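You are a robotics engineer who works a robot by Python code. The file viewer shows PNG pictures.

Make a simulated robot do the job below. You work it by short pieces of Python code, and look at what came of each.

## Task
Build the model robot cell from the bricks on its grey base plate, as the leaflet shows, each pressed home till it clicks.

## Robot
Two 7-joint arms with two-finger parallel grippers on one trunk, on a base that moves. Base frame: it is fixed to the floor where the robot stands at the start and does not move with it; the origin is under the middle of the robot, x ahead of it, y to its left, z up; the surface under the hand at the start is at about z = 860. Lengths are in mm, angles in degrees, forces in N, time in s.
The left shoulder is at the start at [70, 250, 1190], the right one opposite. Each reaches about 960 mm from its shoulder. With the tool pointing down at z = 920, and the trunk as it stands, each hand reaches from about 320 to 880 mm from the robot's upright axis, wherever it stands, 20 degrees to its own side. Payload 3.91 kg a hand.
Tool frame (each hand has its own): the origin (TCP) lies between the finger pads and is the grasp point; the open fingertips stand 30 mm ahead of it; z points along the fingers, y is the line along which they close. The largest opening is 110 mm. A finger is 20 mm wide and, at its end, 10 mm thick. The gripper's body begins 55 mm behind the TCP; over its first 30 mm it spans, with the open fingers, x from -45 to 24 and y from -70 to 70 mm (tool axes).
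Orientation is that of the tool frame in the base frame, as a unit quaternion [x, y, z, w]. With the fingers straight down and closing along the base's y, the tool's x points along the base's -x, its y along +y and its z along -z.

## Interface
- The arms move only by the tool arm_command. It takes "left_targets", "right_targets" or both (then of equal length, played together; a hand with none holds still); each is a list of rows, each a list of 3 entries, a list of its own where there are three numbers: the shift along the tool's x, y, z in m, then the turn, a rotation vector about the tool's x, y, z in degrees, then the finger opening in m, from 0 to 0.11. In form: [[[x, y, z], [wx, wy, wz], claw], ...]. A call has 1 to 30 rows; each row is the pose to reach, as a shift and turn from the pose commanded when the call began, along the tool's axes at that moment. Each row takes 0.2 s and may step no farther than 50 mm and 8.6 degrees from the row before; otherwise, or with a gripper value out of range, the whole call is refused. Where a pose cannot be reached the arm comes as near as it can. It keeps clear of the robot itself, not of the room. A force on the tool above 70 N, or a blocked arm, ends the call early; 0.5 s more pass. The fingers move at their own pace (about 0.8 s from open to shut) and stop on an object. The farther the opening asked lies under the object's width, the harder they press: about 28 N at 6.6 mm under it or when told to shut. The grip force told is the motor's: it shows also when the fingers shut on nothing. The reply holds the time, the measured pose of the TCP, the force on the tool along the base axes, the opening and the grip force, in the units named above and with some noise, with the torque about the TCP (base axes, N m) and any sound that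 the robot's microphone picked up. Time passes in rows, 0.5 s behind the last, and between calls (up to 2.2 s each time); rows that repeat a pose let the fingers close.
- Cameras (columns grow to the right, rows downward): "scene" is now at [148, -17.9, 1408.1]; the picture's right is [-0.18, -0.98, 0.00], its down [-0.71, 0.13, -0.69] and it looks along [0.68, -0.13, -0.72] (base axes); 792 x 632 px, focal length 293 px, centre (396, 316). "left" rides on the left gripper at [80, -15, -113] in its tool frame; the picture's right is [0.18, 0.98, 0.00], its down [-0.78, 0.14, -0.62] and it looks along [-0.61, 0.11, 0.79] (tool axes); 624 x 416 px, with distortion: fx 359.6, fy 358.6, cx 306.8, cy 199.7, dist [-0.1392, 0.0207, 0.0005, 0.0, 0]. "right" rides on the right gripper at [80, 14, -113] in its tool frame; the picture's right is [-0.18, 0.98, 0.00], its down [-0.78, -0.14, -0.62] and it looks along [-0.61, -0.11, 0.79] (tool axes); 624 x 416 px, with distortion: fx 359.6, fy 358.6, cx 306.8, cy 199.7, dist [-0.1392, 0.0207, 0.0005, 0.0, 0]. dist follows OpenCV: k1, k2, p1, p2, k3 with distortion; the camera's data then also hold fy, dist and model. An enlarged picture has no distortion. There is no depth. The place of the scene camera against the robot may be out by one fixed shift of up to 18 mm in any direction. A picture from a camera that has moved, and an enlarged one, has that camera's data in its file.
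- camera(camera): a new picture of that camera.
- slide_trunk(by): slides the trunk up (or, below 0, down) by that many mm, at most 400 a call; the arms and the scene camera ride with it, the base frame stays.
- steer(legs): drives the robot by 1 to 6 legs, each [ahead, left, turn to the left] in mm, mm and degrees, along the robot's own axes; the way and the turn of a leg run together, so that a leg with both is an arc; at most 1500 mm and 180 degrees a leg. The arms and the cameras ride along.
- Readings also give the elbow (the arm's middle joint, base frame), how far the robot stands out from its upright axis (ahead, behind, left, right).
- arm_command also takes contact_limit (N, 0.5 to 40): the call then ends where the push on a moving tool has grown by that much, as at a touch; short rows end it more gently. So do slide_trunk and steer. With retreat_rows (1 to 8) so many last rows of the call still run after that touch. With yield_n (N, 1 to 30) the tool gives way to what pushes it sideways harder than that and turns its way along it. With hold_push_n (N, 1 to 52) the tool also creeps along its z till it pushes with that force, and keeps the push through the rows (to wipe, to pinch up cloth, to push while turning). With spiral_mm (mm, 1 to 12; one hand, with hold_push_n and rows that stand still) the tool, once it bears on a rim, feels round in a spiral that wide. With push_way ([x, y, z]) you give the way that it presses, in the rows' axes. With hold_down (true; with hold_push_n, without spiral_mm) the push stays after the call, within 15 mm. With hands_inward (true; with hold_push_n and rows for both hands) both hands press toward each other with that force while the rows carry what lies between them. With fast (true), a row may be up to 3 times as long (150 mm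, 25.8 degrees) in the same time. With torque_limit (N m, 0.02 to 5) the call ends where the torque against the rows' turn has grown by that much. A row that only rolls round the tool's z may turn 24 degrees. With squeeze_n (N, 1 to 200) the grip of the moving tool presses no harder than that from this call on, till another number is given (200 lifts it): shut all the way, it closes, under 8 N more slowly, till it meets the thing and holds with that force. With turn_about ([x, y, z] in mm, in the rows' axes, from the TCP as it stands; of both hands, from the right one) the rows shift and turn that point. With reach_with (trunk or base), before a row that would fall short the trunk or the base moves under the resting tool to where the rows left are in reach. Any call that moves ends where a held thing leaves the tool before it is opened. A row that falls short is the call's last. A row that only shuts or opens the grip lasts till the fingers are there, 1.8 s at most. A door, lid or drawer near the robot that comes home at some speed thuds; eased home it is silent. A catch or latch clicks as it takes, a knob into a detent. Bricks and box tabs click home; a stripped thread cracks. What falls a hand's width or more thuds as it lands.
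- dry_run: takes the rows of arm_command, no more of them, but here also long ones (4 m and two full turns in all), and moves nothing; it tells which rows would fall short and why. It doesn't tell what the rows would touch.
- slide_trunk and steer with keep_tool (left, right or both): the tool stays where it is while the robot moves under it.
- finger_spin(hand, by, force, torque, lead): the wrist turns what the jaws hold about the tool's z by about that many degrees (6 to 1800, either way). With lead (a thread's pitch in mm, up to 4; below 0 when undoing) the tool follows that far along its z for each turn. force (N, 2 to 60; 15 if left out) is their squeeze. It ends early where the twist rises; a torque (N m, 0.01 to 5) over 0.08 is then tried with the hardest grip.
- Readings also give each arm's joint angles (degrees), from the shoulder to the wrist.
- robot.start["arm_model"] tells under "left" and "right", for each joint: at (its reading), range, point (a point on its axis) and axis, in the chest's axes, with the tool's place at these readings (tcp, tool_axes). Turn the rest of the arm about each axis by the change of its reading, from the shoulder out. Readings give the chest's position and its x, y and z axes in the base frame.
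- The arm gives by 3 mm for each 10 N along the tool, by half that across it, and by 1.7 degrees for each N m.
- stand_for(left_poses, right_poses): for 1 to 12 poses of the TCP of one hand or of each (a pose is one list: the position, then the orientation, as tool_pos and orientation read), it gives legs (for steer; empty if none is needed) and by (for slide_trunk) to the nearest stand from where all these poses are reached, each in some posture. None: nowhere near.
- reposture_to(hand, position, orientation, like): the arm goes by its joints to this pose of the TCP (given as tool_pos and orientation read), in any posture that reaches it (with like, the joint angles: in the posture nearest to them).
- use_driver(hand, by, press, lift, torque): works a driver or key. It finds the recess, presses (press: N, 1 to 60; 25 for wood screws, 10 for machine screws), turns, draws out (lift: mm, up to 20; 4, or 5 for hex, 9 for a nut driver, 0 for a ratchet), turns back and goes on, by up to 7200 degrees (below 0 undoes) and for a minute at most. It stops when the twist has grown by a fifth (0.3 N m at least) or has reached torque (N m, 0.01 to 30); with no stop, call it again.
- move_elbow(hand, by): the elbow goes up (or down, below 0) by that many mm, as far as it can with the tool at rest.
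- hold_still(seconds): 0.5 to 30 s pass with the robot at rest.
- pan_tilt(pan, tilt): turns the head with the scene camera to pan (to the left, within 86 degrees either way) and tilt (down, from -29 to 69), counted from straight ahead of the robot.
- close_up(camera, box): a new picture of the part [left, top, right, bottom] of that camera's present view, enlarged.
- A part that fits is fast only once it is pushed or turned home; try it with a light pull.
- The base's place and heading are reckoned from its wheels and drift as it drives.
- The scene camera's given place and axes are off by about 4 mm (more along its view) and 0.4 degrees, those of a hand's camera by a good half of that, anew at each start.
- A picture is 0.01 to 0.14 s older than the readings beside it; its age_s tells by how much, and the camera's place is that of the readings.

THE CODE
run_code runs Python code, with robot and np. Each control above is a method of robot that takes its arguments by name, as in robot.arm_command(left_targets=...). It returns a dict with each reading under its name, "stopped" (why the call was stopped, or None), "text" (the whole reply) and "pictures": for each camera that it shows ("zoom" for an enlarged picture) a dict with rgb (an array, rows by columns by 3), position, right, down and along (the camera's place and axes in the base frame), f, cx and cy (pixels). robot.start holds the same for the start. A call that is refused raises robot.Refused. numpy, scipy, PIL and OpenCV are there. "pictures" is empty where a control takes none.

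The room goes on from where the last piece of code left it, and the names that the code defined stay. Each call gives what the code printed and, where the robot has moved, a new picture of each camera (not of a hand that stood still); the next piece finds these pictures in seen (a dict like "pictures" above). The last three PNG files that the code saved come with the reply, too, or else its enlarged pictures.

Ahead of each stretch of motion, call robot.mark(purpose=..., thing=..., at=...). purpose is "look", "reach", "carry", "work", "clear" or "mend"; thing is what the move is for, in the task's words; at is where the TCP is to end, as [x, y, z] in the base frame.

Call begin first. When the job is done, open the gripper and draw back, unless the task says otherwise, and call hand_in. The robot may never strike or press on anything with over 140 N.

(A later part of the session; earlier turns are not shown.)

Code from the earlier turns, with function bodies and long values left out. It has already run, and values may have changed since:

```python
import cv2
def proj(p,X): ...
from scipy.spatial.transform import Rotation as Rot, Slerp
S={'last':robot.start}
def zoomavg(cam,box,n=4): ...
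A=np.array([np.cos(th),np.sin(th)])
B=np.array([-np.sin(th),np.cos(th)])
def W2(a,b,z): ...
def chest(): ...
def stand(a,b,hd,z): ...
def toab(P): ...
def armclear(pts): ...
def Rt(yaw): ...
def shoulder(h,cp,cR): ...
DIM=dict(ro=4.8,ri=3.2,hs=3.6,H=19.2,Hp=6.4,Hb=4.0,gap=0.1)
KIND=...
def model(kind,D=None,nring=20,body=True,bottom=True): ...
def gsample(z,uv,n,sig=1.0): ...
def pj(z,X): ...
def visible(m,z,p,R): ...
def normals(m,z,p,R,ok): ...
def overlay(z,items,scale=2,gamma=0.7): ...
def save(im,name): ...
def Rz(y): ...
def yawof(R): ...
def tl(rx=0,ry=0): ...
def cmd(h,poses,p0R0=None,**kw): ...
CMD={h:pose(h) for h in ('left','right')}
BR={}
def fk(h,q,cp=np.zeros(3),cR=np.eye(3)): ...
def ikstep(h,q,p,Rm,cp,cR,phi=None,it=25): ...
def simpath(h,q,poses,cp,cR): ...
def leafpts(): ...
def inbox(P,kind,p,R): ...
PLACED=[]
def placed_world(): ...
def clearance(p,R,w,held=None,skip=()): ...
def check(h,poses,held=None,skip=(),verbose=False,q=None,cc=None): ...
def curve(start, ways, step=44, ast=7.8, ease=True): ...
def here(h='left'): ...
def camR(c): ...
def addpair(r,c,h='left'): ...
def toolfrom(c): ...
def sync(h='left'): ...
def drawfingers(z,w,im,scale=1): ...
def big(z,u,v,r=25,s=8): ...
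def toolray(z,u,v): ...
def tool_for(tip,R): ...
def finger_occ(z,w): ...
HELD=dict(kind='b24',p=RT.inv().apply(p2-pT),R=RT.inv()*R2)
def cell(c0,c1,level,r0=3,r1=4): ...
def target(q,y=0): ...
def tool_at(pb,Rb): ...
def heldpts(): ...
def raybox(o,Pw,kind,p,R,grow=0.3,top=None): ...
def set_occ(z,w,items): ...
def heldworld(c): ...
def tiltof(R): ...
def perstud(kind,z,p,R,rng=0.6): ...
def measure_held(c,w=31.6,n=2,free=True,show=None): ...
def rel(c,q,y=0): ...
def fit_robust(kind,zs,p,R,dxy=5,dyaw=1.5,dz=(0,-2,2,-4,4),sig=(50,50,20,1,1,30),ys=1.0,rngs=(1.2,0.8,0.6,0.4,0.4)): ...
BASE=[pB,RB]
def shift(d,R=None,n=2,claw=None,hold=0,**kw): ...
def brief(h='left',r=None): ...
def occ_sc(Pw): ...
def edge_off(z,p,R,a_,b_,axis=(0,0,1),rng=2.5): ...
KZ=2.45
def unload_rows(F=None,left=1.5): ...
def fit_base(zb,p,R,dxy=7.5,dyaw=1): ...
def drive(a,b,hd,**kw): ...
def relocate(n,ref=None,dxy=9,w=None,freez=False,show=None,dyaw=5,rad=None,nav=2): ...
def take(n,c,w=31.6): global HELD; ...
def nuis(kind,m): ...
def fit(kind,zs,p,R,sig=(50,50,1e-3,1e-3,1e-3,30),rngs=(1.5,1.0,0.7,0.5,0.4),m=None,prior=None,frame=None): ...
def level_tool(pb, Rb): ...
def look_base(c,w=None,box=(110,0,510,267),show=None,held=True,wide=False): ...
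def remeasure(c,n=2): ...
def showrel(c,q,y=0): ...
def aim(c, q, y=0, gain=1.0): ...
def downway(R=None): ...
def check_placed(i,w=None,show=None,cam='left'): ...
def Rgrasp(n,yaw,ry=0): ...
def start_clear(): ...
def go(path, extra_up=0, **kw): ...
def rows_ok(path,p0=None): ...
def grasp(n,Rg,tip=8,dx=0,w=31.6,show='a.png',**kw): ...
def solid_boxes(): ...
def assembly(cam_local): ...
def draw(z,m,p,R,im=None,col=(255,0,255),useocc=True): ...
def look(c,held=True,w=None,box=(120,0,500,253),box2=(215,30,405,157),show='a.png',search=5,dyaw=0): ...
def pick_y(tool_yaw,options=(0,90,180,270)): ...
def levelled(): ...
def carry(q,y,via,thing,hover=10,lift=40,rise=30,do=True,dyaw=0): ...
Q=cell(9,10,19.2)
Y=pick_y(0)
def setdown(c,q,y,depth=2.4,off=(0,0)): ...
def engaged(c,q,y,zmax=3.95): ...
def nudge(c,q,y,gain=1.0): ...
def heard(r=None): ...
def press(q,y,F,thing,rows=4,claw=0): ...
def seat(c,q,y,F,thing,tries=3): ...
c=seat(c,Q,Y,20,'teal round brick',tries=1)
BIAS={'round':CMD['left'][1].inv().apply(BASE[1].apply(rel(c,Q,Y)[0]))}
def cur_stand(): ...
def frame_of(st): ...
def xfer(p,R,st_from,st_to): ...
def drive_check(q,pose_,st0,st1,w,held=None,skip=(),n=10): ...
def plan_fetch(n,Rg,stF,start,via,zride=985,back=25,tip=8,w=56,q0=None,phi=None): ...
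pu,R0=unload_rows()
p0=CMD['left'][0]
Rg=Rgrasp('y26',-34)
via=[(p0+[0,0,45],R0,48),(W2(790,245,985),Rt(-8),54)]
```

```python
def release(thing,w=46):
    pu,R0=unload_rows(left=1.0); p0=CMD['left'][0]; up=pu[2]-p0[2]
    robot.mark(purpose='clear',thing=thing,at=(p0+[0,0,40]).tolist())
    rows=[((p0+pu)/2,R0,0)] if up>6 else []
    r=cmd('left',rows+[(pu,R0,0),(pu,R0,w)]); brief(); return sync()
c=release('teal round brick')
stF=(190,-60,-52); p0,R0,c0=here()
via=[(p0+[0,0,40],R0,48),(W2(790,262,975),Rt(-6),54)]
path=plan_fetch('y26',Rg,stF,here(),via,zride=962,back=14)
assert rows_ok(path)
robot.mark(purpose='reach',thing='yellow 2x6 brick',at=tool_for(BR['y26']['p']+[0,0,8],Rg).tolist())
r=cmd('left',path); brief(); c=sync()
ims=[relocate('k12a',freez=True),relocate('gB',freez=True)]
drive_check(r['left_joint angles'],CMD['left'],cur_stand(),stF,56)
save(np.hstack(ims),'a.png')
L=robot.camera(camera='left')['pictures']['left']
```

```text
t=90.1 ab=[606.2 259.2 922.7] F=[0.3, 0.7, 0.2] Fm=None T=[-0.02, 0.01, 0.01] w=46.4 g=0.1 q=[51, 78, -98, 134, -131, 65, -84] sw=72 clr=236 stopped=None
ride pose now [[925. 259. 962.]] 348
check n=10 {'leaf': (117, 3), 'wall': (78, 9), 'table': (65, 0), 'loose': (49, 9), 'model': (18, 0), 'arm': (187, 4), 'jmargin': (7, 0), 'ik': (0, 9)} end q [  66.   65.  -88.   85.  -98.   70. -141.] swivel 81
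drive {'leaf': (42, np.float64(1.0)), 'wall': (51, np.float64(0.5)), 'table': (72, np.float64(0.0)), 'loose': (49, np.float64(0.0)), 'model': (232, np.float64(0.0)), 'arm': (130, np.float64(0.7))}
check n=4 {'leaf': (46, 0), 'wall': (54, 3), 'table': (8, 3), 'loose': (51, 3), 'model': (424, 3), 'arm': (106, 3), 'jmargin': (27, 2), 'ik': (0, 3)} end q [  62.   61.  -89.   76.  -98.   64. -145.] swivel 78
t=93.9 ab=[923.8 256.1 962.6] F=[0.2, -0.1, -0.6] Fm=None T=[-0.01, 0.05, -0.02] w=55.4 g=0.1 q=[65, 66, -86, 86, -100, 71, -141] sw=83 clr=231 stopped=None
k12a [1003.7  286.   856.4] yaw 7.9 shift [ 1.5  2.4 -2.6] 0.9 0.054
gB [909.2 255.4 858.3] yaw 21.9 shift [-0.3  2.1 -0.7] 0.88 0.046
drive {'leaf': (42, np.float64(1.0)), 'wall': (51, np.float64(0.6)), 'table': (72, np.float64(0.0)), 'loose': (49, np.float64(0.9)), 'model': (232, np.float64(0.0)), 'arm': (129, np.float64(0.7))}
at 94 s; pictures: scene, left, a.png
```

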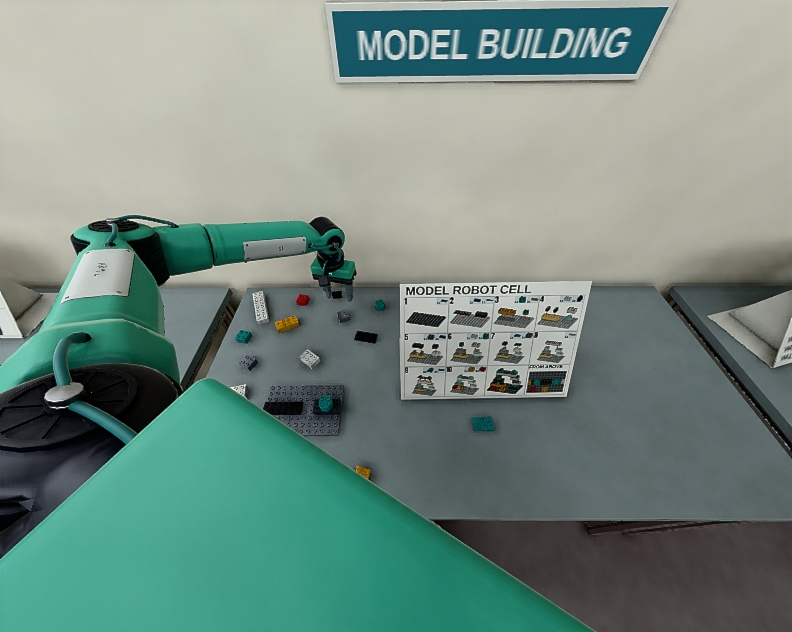

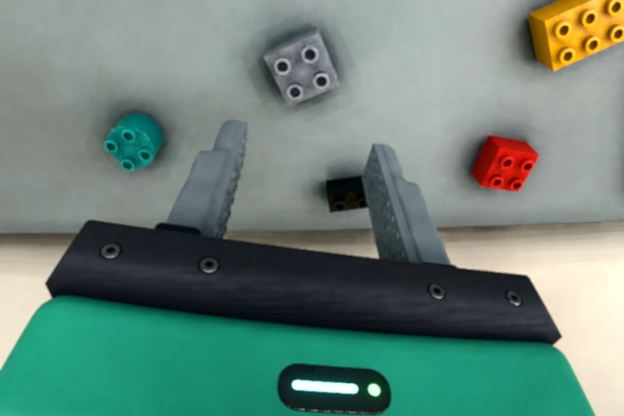

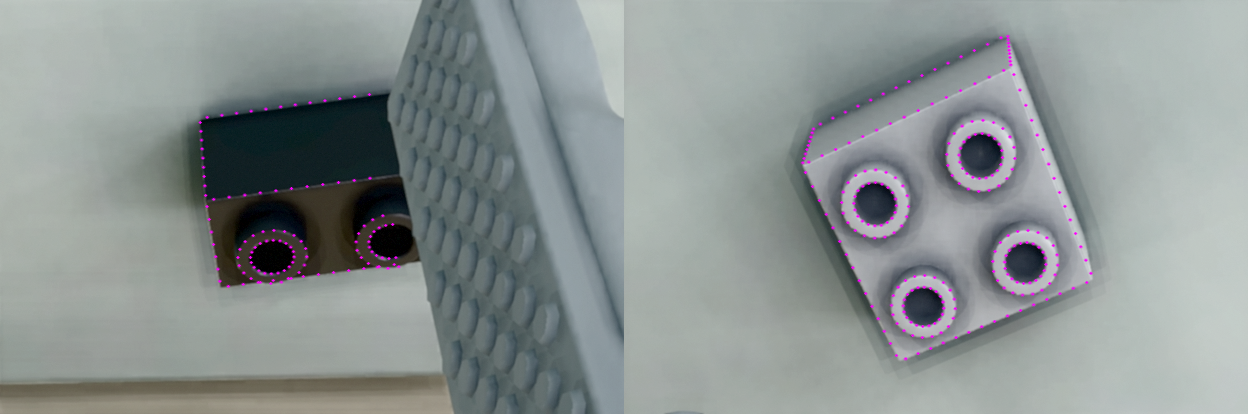

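```python
relocate('red'); BR['k12a']['p'][2]=859; relocate('k12a'); BR['gB']['p'][2]=859
stP=cur_stand()
r=drive(*stF,contact_limit=10); c=S['cam']
ims=[relocate('y26',freez=True,dxy=14),]
L=robot.camera(camera='left')['pictures']['left']; print(proj(L,BR['slopeB']['p']),proj(L,BR['d24b']['p']))
save(np.hstack(ims),'a.png')
```

```text
red [978.4 394.9 859. ] yaw -10.1 shift [ 3.9 -4.1 -0. ] 0.87 0.056
k12a [1001.4  285.7  859. ] yaw 8.0 shift [-2.2 -0.2 -0. ] 0.85 0.053
t=98.0 ab=[ 930.8 -207.8  962.5] F=[-0.1, -0.5, 0.0] Fm=None T=[0.0, 0.0, -0.01] w=55.4 g=0.0 q=[65, 66, -86, 86, -100, 71, -141] sw=82 clr=131 stopped=None
stand [190. -61.] -52.1
y26 [ 948.2 -202.   859.2] yaw -34.2 shift [ 0.  -0.4  0.2] 0.85 0.054
[[221.880517   197.23837301]] [[511.0906304   67.95582161]]
at 98 s; pictures: scene, right, left, a.png
```

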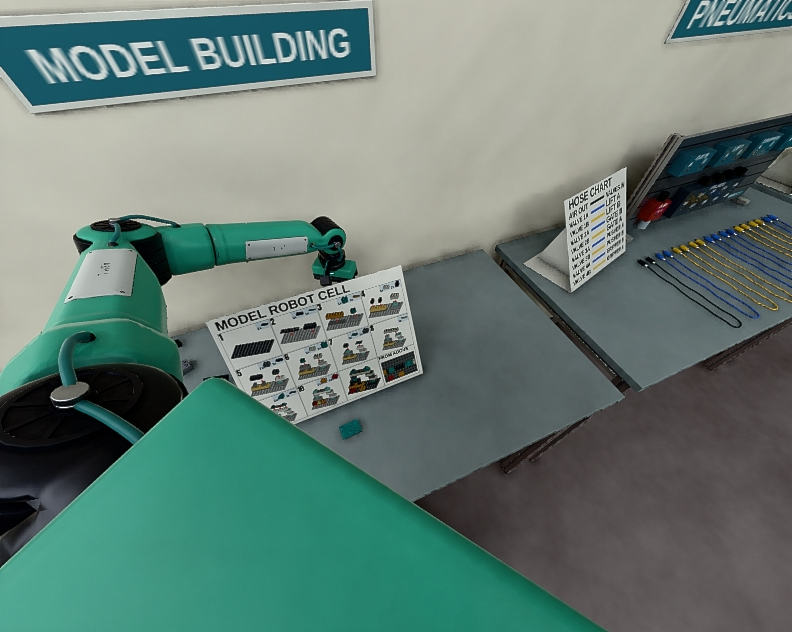

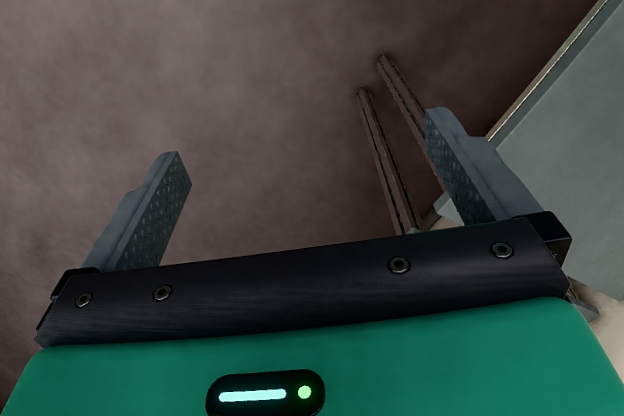

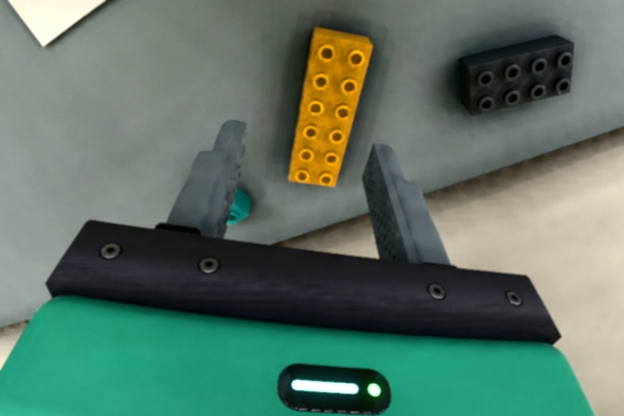

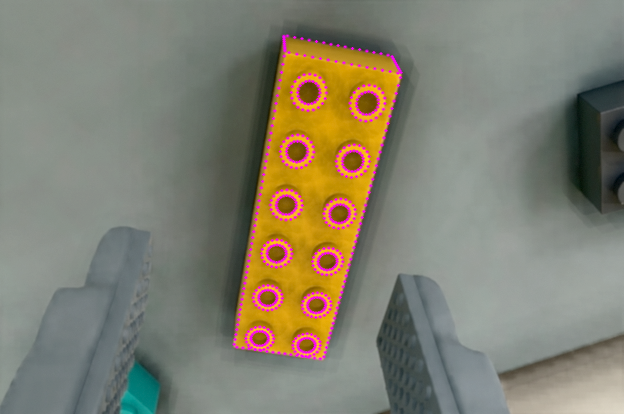

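```python
relocate('d24b')
n='y26'; Rg=Rgrasp(n,-34)
c=grasp(n,Rg,tip=8); HELD['lev']=levelled()
```

```text
d24b [969.4 -85.9 859.1] yaw 82.7 shift [ 0.1 -2.1 -0. ] 0.86 0.076
clear {'leaf': 84, 'wall': 53, 'table': 8, 'loose': 49, 'model': 424}
t=100.3 ab=[ 945.5 -201.7  898.6] F=[-0.1, -0.3, 0.6] Fm=None T=[-0.01, 0.0, -0.01] w=30.5 g=27.9 q=[60, 62, -86, 78, -100, 65, -144] sw=80 clr=106 stopped=None
held y26 foot rel tips [-0.43  0.03  7.7 ] tilt [-0.01 -0.42] yaw -34.12 tool yaw -33.96 0.96 0.052
at 100 s; pictures: scene, left, a.png
```

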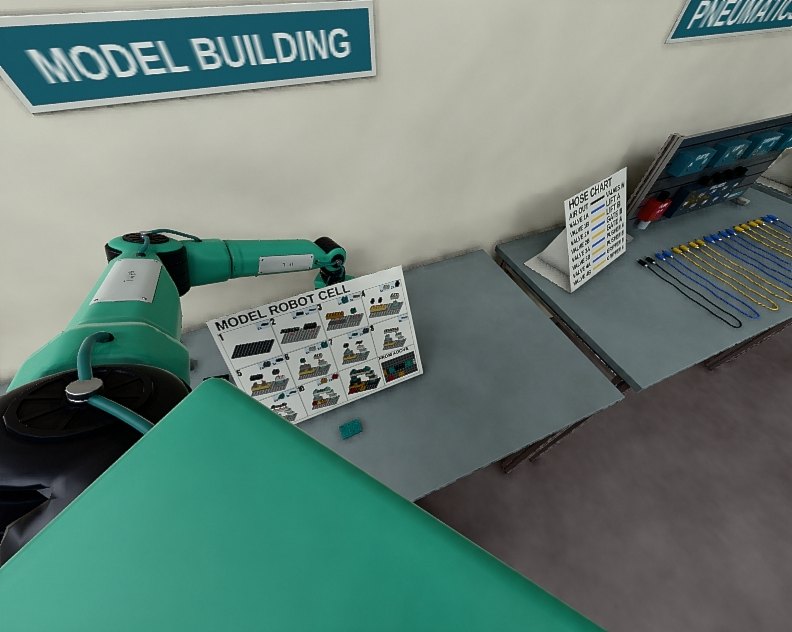

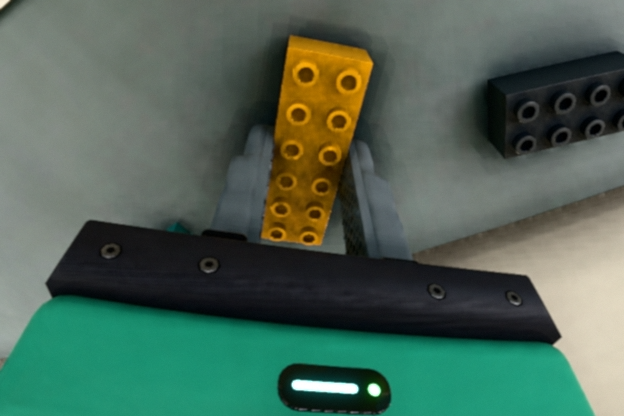

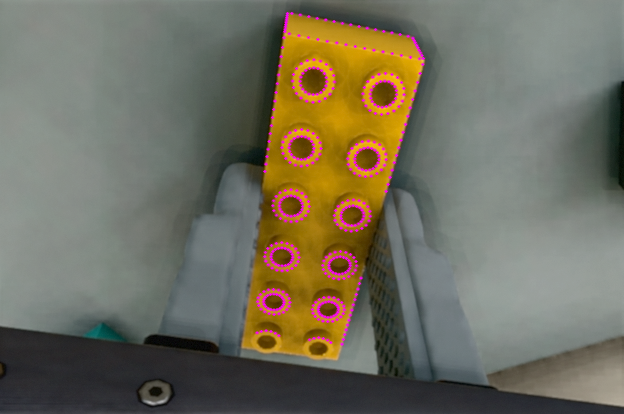

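```python
qs=[65,66,-86,86,-100,71,-141]
for a0,b0,hd in [(190,90,-32),(190,70,-33),(190,60,-38),(195,40,-35)]:
    cp,cR=stand(a0,b0,hd,1351); print('stand',a0,b0,hd,toab(shoulder('left',cp,cR)).round())
    for n,a,b,yaw,ry,zt in [('k12b',866,-25,178,-15,867),('k12b',866,-25,178,-22,867),('d24b',969,-85,83,0,867),('k12a',1001,286,8,-15,867),('col1',613,398,90,-15,899),('col2.5',613,374,90,0,960),('col9.5',613,262,90,0,970),('gA',738,500,63,0,867)]:
        R=Rt(yaw)*tl(0,ry); p=tool_for(W2(a,b,zt),R); o=[]; qq=[]
        for phi in (55,70,85):
            q,e=ikstep('left',[60,60,-90,75,-95,65,np.clip(40-177+yaw,-160,160)],p,R.as_matrix(),cp,cR,phi=phi,it=40)
            o.append(int(armclear(fk('left',q,cp,cR)[2])) if e<2 else None)
            if phi in(70,): qq.append(q.round().astype(int).tolist())
        print('   ',n,yaw,ry,o,*qq,{k:int(v) for k,v in clearance(p,R,45,skip=(n,)).items() if k in('leaf','wall','loose')} if hd==-32 else '')
```

```text
stand 190 90 -32 [[ 381.  265. 1352.]]
    k12b 178 -15 [98, 89, 79] [77, 32, -112, 64, -73, 67, 57] {'leaf': 24, 'wall': 38, 'loose': 71}
    k12b 178 -22 [101, 93, 84] [75, 30, -111, 56, -66, 73, 49] {'leaf': 24, 'wall': 22, 'loose': 63}
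    d24b 83 0 [100, 88, 71] [76, 20, -111, 42, -79, 63, -43] {'leaf': 100, 'wall': 27, 'loose': 69}
    k12a 8 -15 [257, 258, 258] [66, 67, -99, 78, -109, 50, -117] {'leaf': 182, 'wall': 35, 'loose': 56}
    col1 90 -15 [293, None, 293] [-66, 73, 22, 134, -136, 77, -16] {'leaf': 177, 'wall': 385, 'loose': 72}
    col2.5 90 0 [339, 339, None] [87, 115, -126, 139, -121, 65, -27] {'leaf': 204, 'wall': 385, 'loose': 99}
    col9.5 90 0 [None, 253, 253] [-15, 91, -24, 143, -123, 67, 2] {'leaf': 122, 'wall': 385, 'loose': 99}
    gA 63 0 [418, None, 418] [-66, 67, 39, 106, -108, 57, -84] {'leaf': 301, 'wall': 257, 'loose': 37}
stand 190 70 -33 [[ 384.  242. 1352.]]
    k12b 178 -15 [101, 91, 80] [77, 37, -112, 68, -74, 67, 57] 
    k12b 178 -22 [105, 96, 86] [75, 34, -110, 60, -67, 72, 50] 
    d24b 83 0 [109, 95, 77] [76, 25, -111, 48, -81, 62, -41] 
    k12a 8 -15 [257, 258, 258] [62, 70, -95, 79, -109, 49, -120] 
    col1 90 -15 [293, None, 293] [-66, 67, 32, 134, -136, 76, -21] 
    col2.5 90 0 [339, 339, None] [88, 120, -126, 138, -119, 65, -33] 
    col9.5 90 0 [None, 253, 253] [78, 97, -118, 144, -123, 67, -3] 
    gA 63 0 [418, None, 418] [-66, 64, 42, 104, -107, 57, -88] 
stand 190 60 -38 [[ 399.  214. 1352.]]
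    k12b 178 -15 [108, 97, 86] [76, 46, -110, 74, -76, 65, 59] 
    k12b 178 -22 [114, 104, 93] [74, 44, -109, 67, -69, 71, 52] 
    d24b 83 0 [123, 107, 88] [76, 35, -110, 57, -84, 61, -37] 
    k12a 8 -15 [256, 257, 257] [44, 78, -77, 81, -110, 49, -121] 
    col1 90 -15 [293, None, None] [-66, 55, 40, 136, -136, 75, -28] 
    col2.5 90 0 [339, 339, None] [88, 132, -126, 138, -119, 65, -40] 
    col9.5 90 0 [None, None, None] [87, 109, -128, 144, -125, 67, -10] 
    gA 63 0 [418, None, 418] [-66, 56, 48, 104, -105, 58, -93] 
stand 195 40 -35 [[ 395.  205. 1352.]]
    k12b 178 -15 [107, 95, 83] [76, 44, -111, 74, -77, 65, 58] 
    k12b 178 -22 [113, 102, 90] [75, 42, -110, 67, -69, 71, 51] 
    d24b 83 0 [122, 106, 86] [77, 33, -110, 57, -84, 61, -38] 
    k12a 8 -15 [256, 256, 256] [51, 76, -84, 80, -110, 49, -122] 
    col1 90 -15 [293, None, None] [-66, 56, 41, 135, -136, 75, -30] 
    col2.5 90 0 [339, 339, None] [88, 130, -125, 137, -118, 65, -42] 
    col9.5 90 0 [None, None, None] [86, 108, -127, 144, -124, 67, -12] 
    gA 63 0 [418, None, 418] [-66, 59, 47, 102, -105, 58, -95]
at 100 s; pictures: none, as the robot has not moved
```

```python
stP=(187,85,-31)
Q=cell(0,5,6.4); Y=0
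robot.mark(purpose='carry',thing='yellow 2x6 brick',at=(target(Q)[0]+[0,0,39]).tolist())
p0,R0,_=here(); pr=p0+[0,0,62]-np.r_[A*12,0]
path=curve(here(),[(p0+[0,0,30],R0,0),(pr,R0,0)],step=35)
check('left',[(p,R,31.6) for p,R,_ in path],held=heldpts(),skip=('y26',))
r=cmd('left',path); brief(); sync()
w,_=drive_check(r['left_joint angles'],CMD['left'],cur_stand(),stP,31.6,held=heldpts(),skip=('y26',))
assert min(w['leaf'][0],w['wall'][0],w['loose'][0],w['arm'][0]-60)>20
drive(*stP,contact_limit=10)
Y=pick_y(90,(0,180))
c=carry(Q,Y,[(W2(780,330,968),Rt(35))],'yellow 2x6 brick',lift=0,hover=11,rise=28,dyaw=0.7)
```

```text
check n=4 {'leaf': (45, 3), 'wall': (53, 0), 'table': (4, 0), 'loose': (44, 0), 'model': (426, 0), 'arm': (107, 0), 'jmargin': (28, 0), 'ik': (0, 3)} end q [  64.   65.  -85.   85.  -99.   71. -141.] swivel 82
t=101.7 ab=[ 934.1 -201.   961.1] F=[0.2, 0.2, -0.7] Fm=None T=[0.02, -0.01, 0.0] w=30.5 g=27.8 q=[64, 66, -85, 86, -99, 71, -141] sw=83 clr=131 stopped=None
drive {'leaf': (45, np.float64(0.0)), 'wall': (49, np.float64(0.4)), 'table': (61, np.float64(0.0)), 'loose': (39, np.float64(1.0)), 'model': (214, np.float64(1.0)), 'arm': (129, np.float64(0.3))}
t=105.3 ab=[932.5 219.7 960.5] F=[0.3, 1.0, 0.0] Fm=None T=[-0.04, -0.01, 0.01] w=30.5 g=28.3 q=[64, 66, -85, 86, -99, 71, -141] sw=83 clr=209 stopped=None
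stand [186.  89.] -31.7
check n=16 {'leaf': (133, 1), 'wall': (72, 0), 'table': (23, 15), 'loose': (39, 0), 'model': (6, 15), 'arm': (205, 1), 'jmargin': (11, 13), 'ik': (0, 15)} end q [  47.   99. -104.  131. -130.   46.  -10.] swivel 48
t=109.5 ab=[614.8 371.3 922.2] F=[-0.3, 0.5, -0.4] Fm=None T=[0.0, -0.02, 0.01] w=30.5 g=28.4 q=[46, 99, -103, 131, -130, 46, -10] sw=48 clr=326 stopped=None
held moved [ 0.32 -0.14 -0.36] [0.14 0.41 0.01] foot rel tips [-0.11 -0.11  7.33] 0.92 0.066 [-0.01 -0.07  0.01]
base [611.14 324.51 858.17] 90.04 [ 0.05 -0.21] 1539 0.87 0.08
rel [ 0.42 -3.8  12.37] [-0.15  0.24 -0.29]
at 110 s; pictures: scene, right, left, a.png
```

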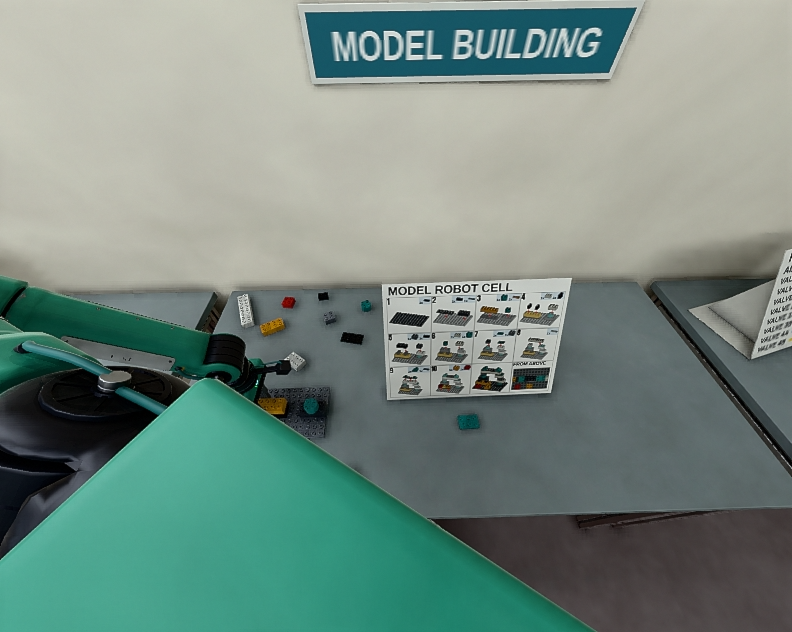

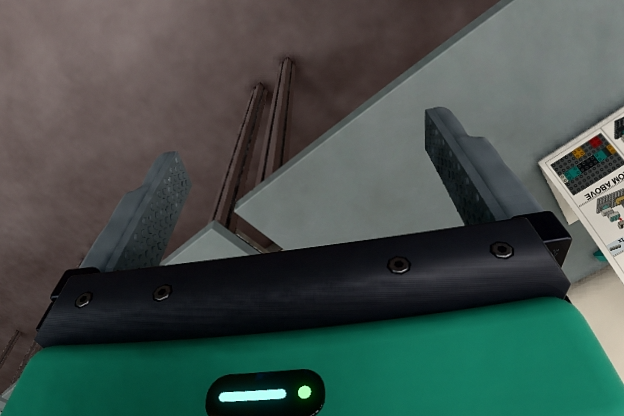

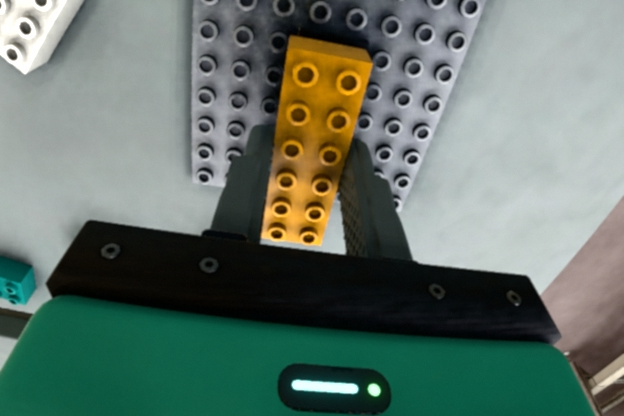

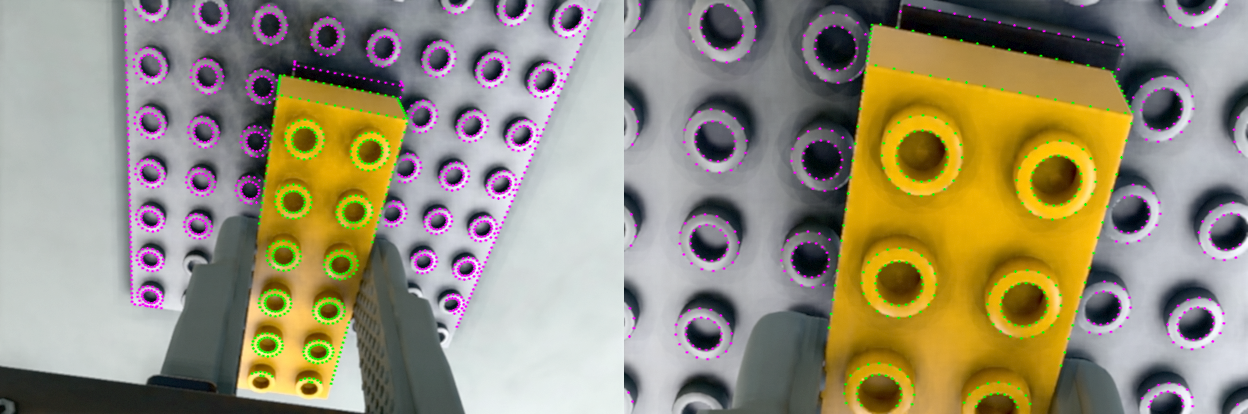

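```python
c=seat(c,Q,Y,33,'yellow 2x6 brick',tries=2)
```

```text
t=110.3 ab=[610.9 368.9 913.6] F=[0.7, -1.1, 5.8] Fm=None T=[0.0, -0.02, 0.03] w=30.5 g=27.8 q=[46, 98, -104, 131, -133, 45, -8] sw=47 clr=324 stopped=None
held moved [-0.15  0.02  0.18] [ 0.05 -0.1  -0.02] foot rel tips [-0.26 -0.09  7.51] 0.92 0.063 [-0.01 -0.06  0.05]
base [610.26 324.78 858.37] 90.24 [ 0.01 -0.26] 1494 0.88 0.079
rel [-0.06 -0.04  3.54] [-0.25  0.03  0.01]
t=111.6 ab=[610.7 370.2 910.9] F=[0.1, 1.4, 24.8] Fm=[1.32, 2.13, 25.18] T=[0.1, -0.08, -0.03] w=30.5 g=28.3 q=[45, 97, -104, 130, -133, 45, -7] sw=46 clr=323 stopped=None
   >> ['heard: click']
held moved [-0.02 -0.   -0.05] [-0.02  0.12  0.03] foot rel tips [-0.28 -0.1   7.46] 0.92 0.069 [-0.01 -0.06  0.06]
base [610.83 324.41 858.7 ] 90.27 [ 0.03 -0.22] 1463 0.87 0.074
rel [-0.02 -0.1   0.09] [-0.48  0.08 -0.02]
at 112 s; pictures: scene, left, a.png
```

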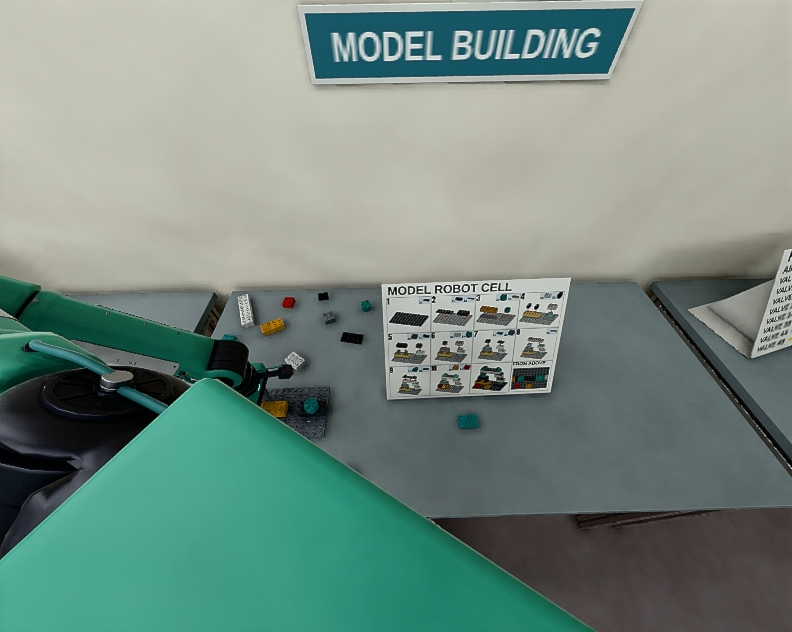

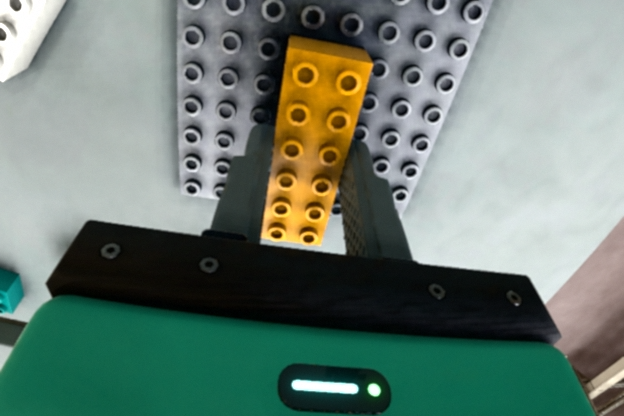

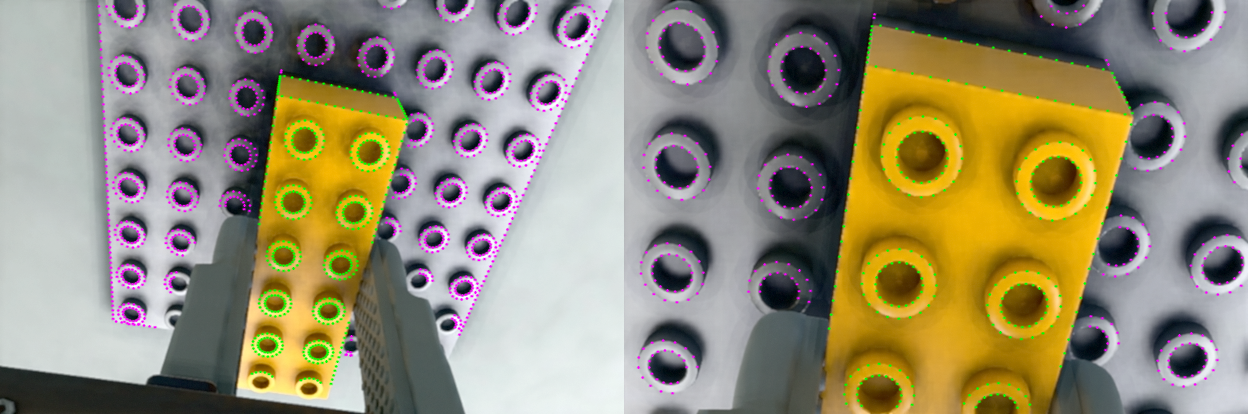

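```python
PLACED.append(('b26',Q,Y))
def approach(n,Rg,via,thing,tip=8,w=56,lift=40,dx=0,up=40,do=True,minleaf=15):
    p0,R0,c0=here(); pg=tool_for(BR[n]['p']+[0,0,tip],Rg)+Rg.apply([1,0,0])*[1,1,0]*dx; pl=pg+[0,0,up]
    path=curve(here(),([(p0+[0,0,lift],R0,c0)] if lift else [])+[(p,R if R is not None else Rg,w) for p,R in via]+[(pl,Rg,w)])
    wr=check('left',path[1:],skip=(n,))
    if not do: return path
    assert min(wr['leaf'][0]-minleaf+5,wr['wall'][0]-10,wr['model'][0]+5,wr['loose'][0],wr['arm'][0]-65)>=5,'too tight'
    robot.mark(purpose='reach',thing=thing,at=pg.tolist())
    while path:
        k=len(path) if len(path)<=30 else (len(path)+1)//2
        assert rows_ok(path[:k]); r=cmd('left',path[:k]); path=path[k:]
        if r['stopped']: break
    brief(); c=sync(); im=relocate(n,freez=True); save(im,'b.png'); return c
c=release('yellow 2x6 brick')
n='w23a'; Rg=Rgrasp(n,52)
c=approach(n,Rg,[(W2(690,350,955),Rt(70))],'white 2x3 brick',dx=-8,lift=35)
c=grasp(n,Rgrasp(n,52),tip=8,dx=-8); HELD['lev']=levelled()
```

```text
t=112.5 ab=[609.9 370.3 911.2] F=[-0.3, 0.4, -0.2] Fm=None T=[0.02, 0.0, -0.01] w=45.4 g=0.1 q=[45, 98, -104, 130, -133, 44, -8] sw=46 clr=325 stopped=None
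check n=7 {'leaf': (148, 6), 'wall': (242, 6), 'table': (48, 6), 'loose': (99, 0), 'model': (19, 0), 'arm': (259, 6), 'jmargin': (11, 0), 'ik': (0, 6)} end q [  51.   90.  -89.  115. -108.   56.  -65.] swivel 65
t=114.7 ab=[755.1 336.9 936.5] F=[0.3, 0.3, -0.3] Fm=None T=[-0.01, 0.0, -0.02] w=55.2 g=0.1 q=[49, 90, -87, 115, -109, 56, -65] sw=65 clr=260 stopped=None
w23a [753.3 332.2 859.1] yaw 52.7 shift [ 1.9 -1.2  0.1] 0.88 0.061
clear {'leaf': 145, 'wall': 240, 'table': 8, 'loose': 99, 'model': 50}
t=116.4 ab=[757.8 337.6 898.1] F=[0.2, 0.4, -0.4] Fm=None T=[0.0, -0.02, 0.0] w=30.3 g=27.5 q=[46, 86, -88, 111, -111, 52, -64] sw=63 clr=258 stopped=None
held w23a foot rel tips [ 7.87 -0.01  8.45] tilt [ 0.09 -0.57] yaw 52.58 tool yaw 52.87 0.94 0.046
at 116 s; pictures: scene, left, b.png, a.png
```

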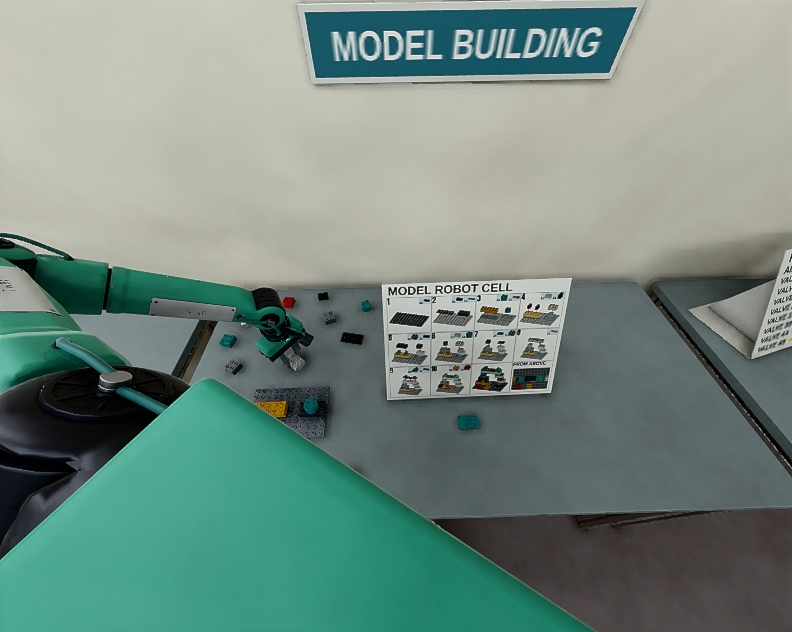

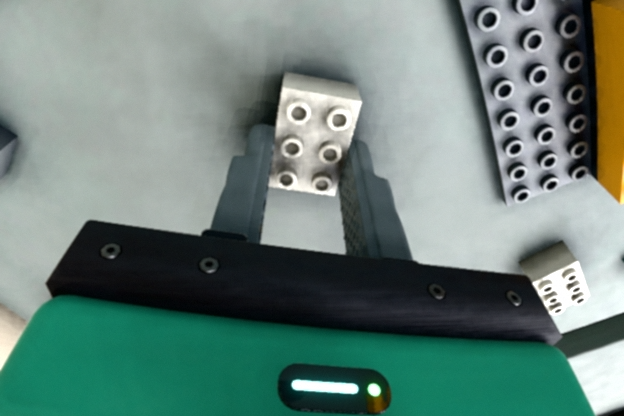

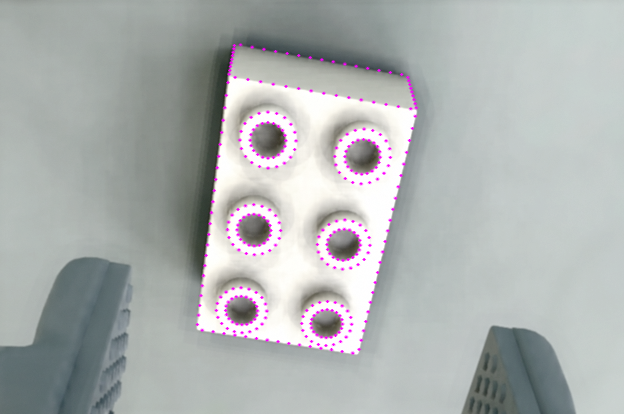

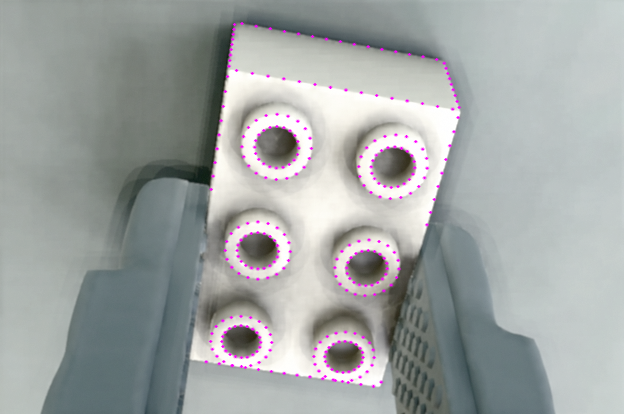

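```python
Q=cell(9,11,38.4); Y=pick_y(90,(0,180))
c=carry(Q,Y,[(W2(700,305,962),Rt(72))],'white 2x3 brick',lift=35,hover=10.5,rise=15)
c=seat(c,Q,Y,20,'white 2x3 brick',tries=2)
```

```text
check n=9 {'leaf': (102, 8), 'wall': (238, 0), 'table': (3, 0), 'loose': (99, 0), 'model': (6, 8), 'arm': (236, 8), 'jmargin': (6, 7), 'ik': (0, 8)} end q [  44.   86.  -90.  137. -128.   64.    3.] swivel 69
t=118.5 ab=[610.  255.1 952.2] F=[-0.5, 0.3, -0.1] Fm=None T=[0.01, 0.02, 0.0] w=30.3 g=28.0 q=[42, 86, -88, 138, -128, 64, 3] sw=69 clr=238 stopped=None
held moved [ 0.06 -0.05 -0.05] [ 0.02  0.08 -0.  ] foot rel tips [ 7.94 -0.06  8.41] 0.91 0.049 [-0.03 -0.07  0.05]
base [612.74 325.14 859.51] 90.2 [-0.   -0.35] 1662 0.79 0.104
rel [-2.67  1.65  9.09] [ 0.28  0.13 -0.2 ]
t=119.2 ab=[611.7 258.7 947.8] F=[0.8, 1.5, 3.5] Fm=None T=[0.05, -0.04, 0.03] w=30.3 g=28.2 q=[41, 86, -88, 137, -130, 63, 3] sw=68 clr=239 stopped=None
held moved [ 0.03 -0.01 -0.05] [ 0.01  0.03 -0.01] foot rel tips [ 7.97 -0.07  8.35] 0.91 0.043 [-0.02 -0.06  0.05]
base [612.49 324.75 859.31] 90.34 [ 0.03 -0.33] 1699 0.8 0.102
rel [0.69 1.06 4.31] [-0.1   0.13  0.05]
t=119.8 ab=[612.  258.3 947.8] F=[-0.4, 1.9, 5.5] Fm=None T=[0.04, -0.04, 0.03] w=30.3 g=28.1 q=[41, 86, -88, 137, -130, 63, 3] sw=68 clr=239 stopped=None
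held moved [-0.03  0.03  0.04] [-0.01 -0.02 -0.01] foot rel tips [ 7.94 -0.04  8.4 ] 0.9 0.045 [-0.02 -0.07  0.05]
base [612.06 325.44 859.37] 90.26 [ 0.04 -0.43] 1681 0.8 0.104
rel [0.44 0.88 4.26] [-0.1   0.05  0.09]
t=120.4 ab=[614.3 258.  947.8] F=[-0.3, 0.5, -0.4] Fm=None T=[0.03, 0.03, 0.01] w=30.3 g=28.1 q=[42, 86, -88, 137, -129, 63, 3] sw=69 clr=236 stopped=None
held moved [-0.02 -0.01  0.03] [-0.   -0.03  0.01] foot rel tips [ 7.92 -0.05  8.43] 0.9 0.045 [-0.03 -0.07  0.07]
base [612.81 324.6  858.9 ] 90.43 [ 0.05 -0.42] 1621 0.81 0.098
rel [ 0.29 -0.05  3.43] [0.03 0.06 0.02]
t=121.4 ab=[613.6 257.3 943. ] F=[2.1, 1.0, 17.8] Fm=[1.35, 1.2, 11.94] T=[0.06, 0.0, 0.04] w=30.3 g=27.9 q=[41, 85, -88, 136, -130, 63, 3] sw=69 clr=235 stopped=None
   >> ['heard: click']
held moved [ 0.02  0.   -0.06] [-0.03  0.   -0.01] foot rel tips [ 7.93 -0.05  8.37] 0.9 0.048 [-0.03 -0.07  0.05]
base [613.2  323.15 858.58] 90.36 [ 0.01 -0.32] 1504 0.81 0.106
rel [ 0.19 -0.02  0.05] [-0.21 -0.07  0.02]
at 121 s; pictures: scene, left, a.png
```

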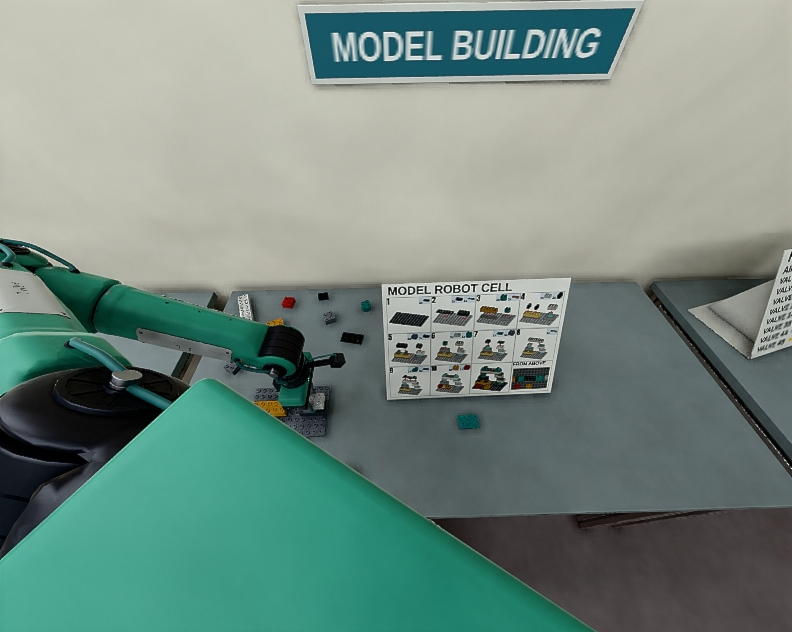

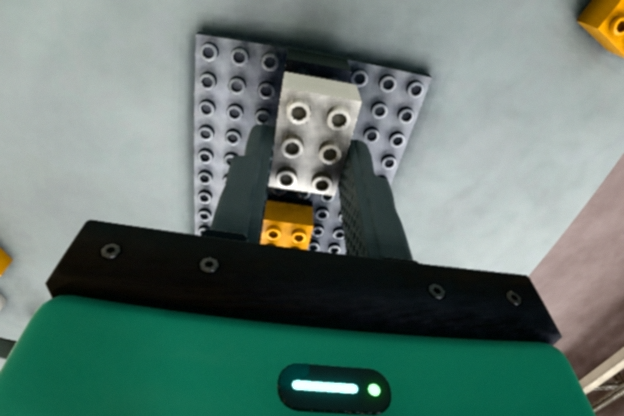

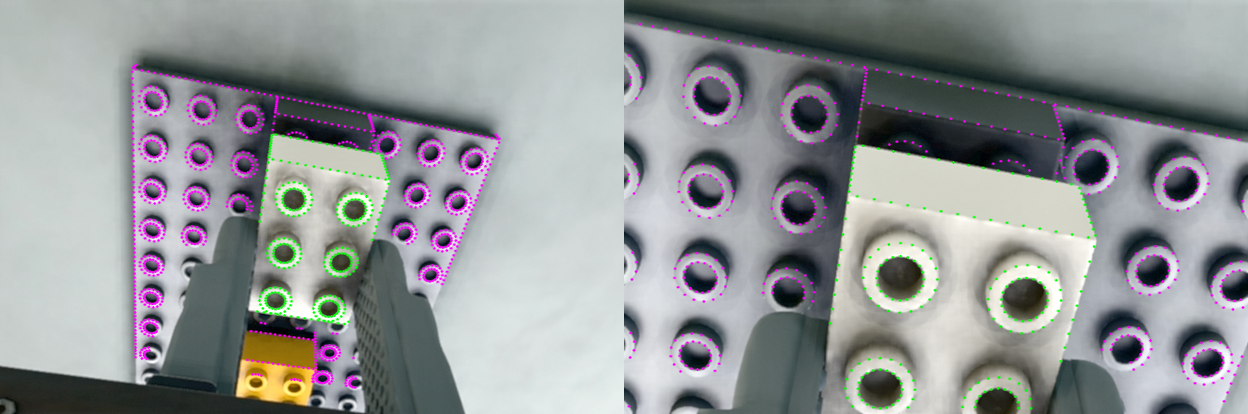

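```python
PLACED.append(('b23',Q,Y))
def ray_rel(c,q,y,zas):
    d,e=rel(c,q,y); k,p,R=heldworld(c); top=p+R.apply([0,0,DIM[KIND[k][2]]+2]); v=BASE[1].inv().apply(top-c['position'])
    return (d+v*(zas-d[2])/v[2])[:2]
def engaged(c,q,y):
    d,e=rel(c,q,y); l=ray_rel(c,q,y,np.clip(d[2],2.9,3.6))
    return np.hypot(*l)<0.42 and d[2]<4.1 or (np.hypot(d[0],d[1])<0.3 and d[2]<4.6)
def nudge(c,q,y):
    F=S['last']['left_ft_force'][2]; d,e=rel(c,q,y); pa,Ra=aim(c,q,y)
    if F>2:
        l=ray_rel(c,q,y,4.3); pa=pa+BASE[1].apply([d[0]-l[0],d[1]-l[1],0]); up=F/KZ-0.1; dn=up-1.8; print('on the stud tops, off by',l.round(2))
    else: up=0; dn=-max(1.0,d[2]-2.4)
    r=cmd('left',[(pa+[0,0,up],Ra,0),(pa+[0,0,up],Ra,0),(pa+[0,0,dn],Ra,0)]); brief(); c=sync()
    remeasure(c); look(c,search=3); showrel(c,q,y); return c
c=release('white 2x3 brick')
n='k12a'; Rg=Rgrasp(n,8,-15)
c=approach(n,Rg,[(W2(800,280,985),Rt(45)*tl(0,-8))],'black 1x2 brick',lift=35,w=56)
```

```text
t=122.3 ab=[613.4 257.7 942.6] F=[-0.2, 0.7, 0.3] Fm=None T=[0.01, -0.03, -0.01] w=45.7 g=0.0 q=[41, 85, -88, 136, -130, 63, 3] sw=69 clr=236 stopped=None
check n=13 {'leaf': (79, 4), 'wall': (36, 12), 'table': (45, 12), 'loose': (42, 9), 'model': (18, 0), 'arm': (188, 6), 'jmargin': (6, 0), 'ik': (0, 12)} end q [  56.   68.  -79.   80. -113.   59. -122.] swivel 80
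t=126.2 ab=[988.9 282.  937.9] F=[-0.4, 0.1, -0.5] Fm=None T=[0.01, 0.02, 0.02] w=55.4 g=0.0 q=[55, 69, -78, 82, -113, 59, -121] sw=81 clr=253 stopped=None
k12a [1003.1  285.8  858. ] yaw 7.9 shift [ 1.7  0.  -1. ] 0.93 0.051
at 126 s; pictures: scene, left, b.png
```

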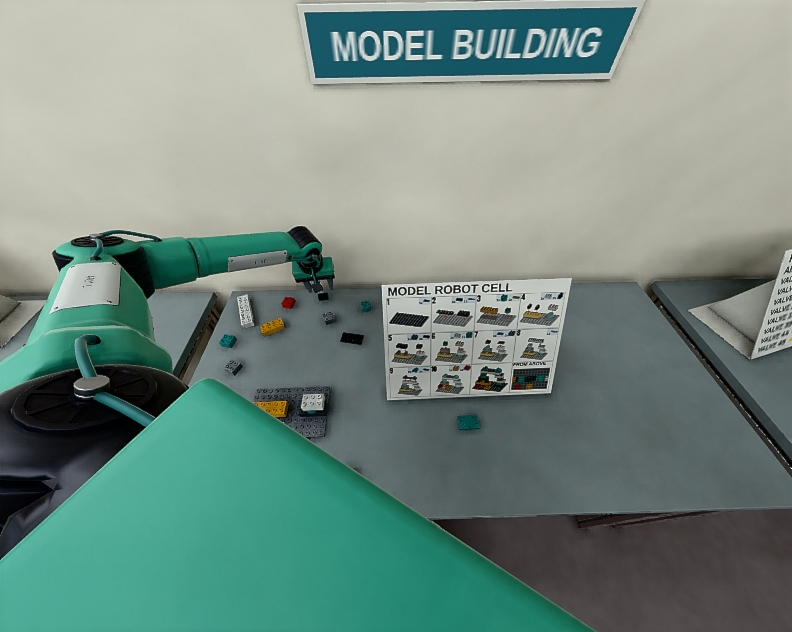

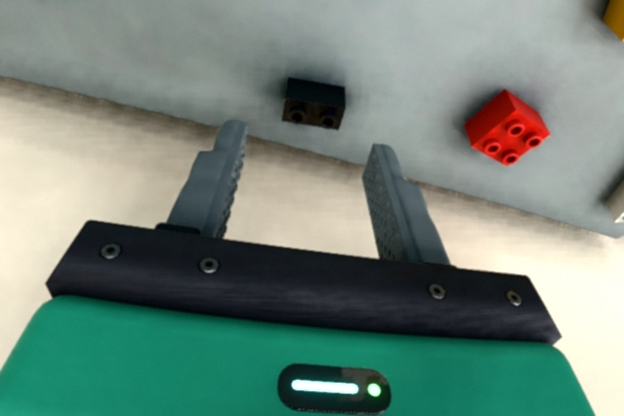

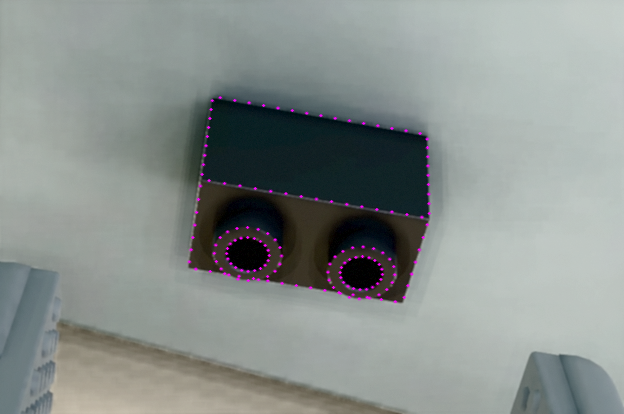

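```python
c=grasp(n,Rgrasp(n,8,-15),tip=7.5,dx=-1.2,show='b.png'); HELD['lev']=levelled()
assert 29<S['last']['left_grip_width']<32
Q=cell(1,1,25.6); Y=pick_y(90,(0,180))
c=carry(Q,Y,[(W2(800,350,975),Rt(45)*tl(0,-15))],'black 1x2 brick',lift=50,hover=10.5,rise=25)
```

```text
clear {'leaf': 182, 'wall': 32, 'table': 3, 'loose': 55, 'model': 205}
t=128.3 ab=[995.5 285.4 894.3] F=[-0.6, -0.8, -0.2] Fm=None T=[0.0, -0.02, 0.01] w=31.1 g=27.7 q=[53, 66, -79, 76, -114, 55, -122] sw=79 clr=263 stopped=None
held k12a foot rel tips [4.38 0.32 5.8 ] tilt [ 0.07 -0.66] yaw 7.93 tool yaw 8.05 0.92 0.073
check n=15 {'leaf': (140, 5), 'wall': (31, 0), 'table': (4, 0), 'loose': (43, 3), 'model': (6, 14), 'arm': (228, 4), 'jmargin': (9, 12), 'ik': (0, 14)} end q [  39.   95.  -93.  134. -132.   66.   -4.] swivel 52
t=131.8 ab=[611.6 386.5 939.4] F=[0.2, -0.1, 0.4] Fm=None T=[-0.01, 0.01, -0.03] w=31.1 g=27.7 q=[40, 96, -95, 134, -133, 66, -4] sw=53 clr=298 stopped=None
held moved [ 0.27 -0.09 -0.57] [-0.01 -0.21 -0.08] foot rel tips [4.66 0.23 5.23] 0.93 0.066 [-0.04  0.03 -0.06]
base [614.39 324.26 858.39] 90.27 [-0.14 -0.27] 2305 0.83 0.088
rel [-1.75  0.77 12.01] [ 0.16 -0.67  0.27]
at 132 s; pictures: scene, left, b.png, a.png
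```

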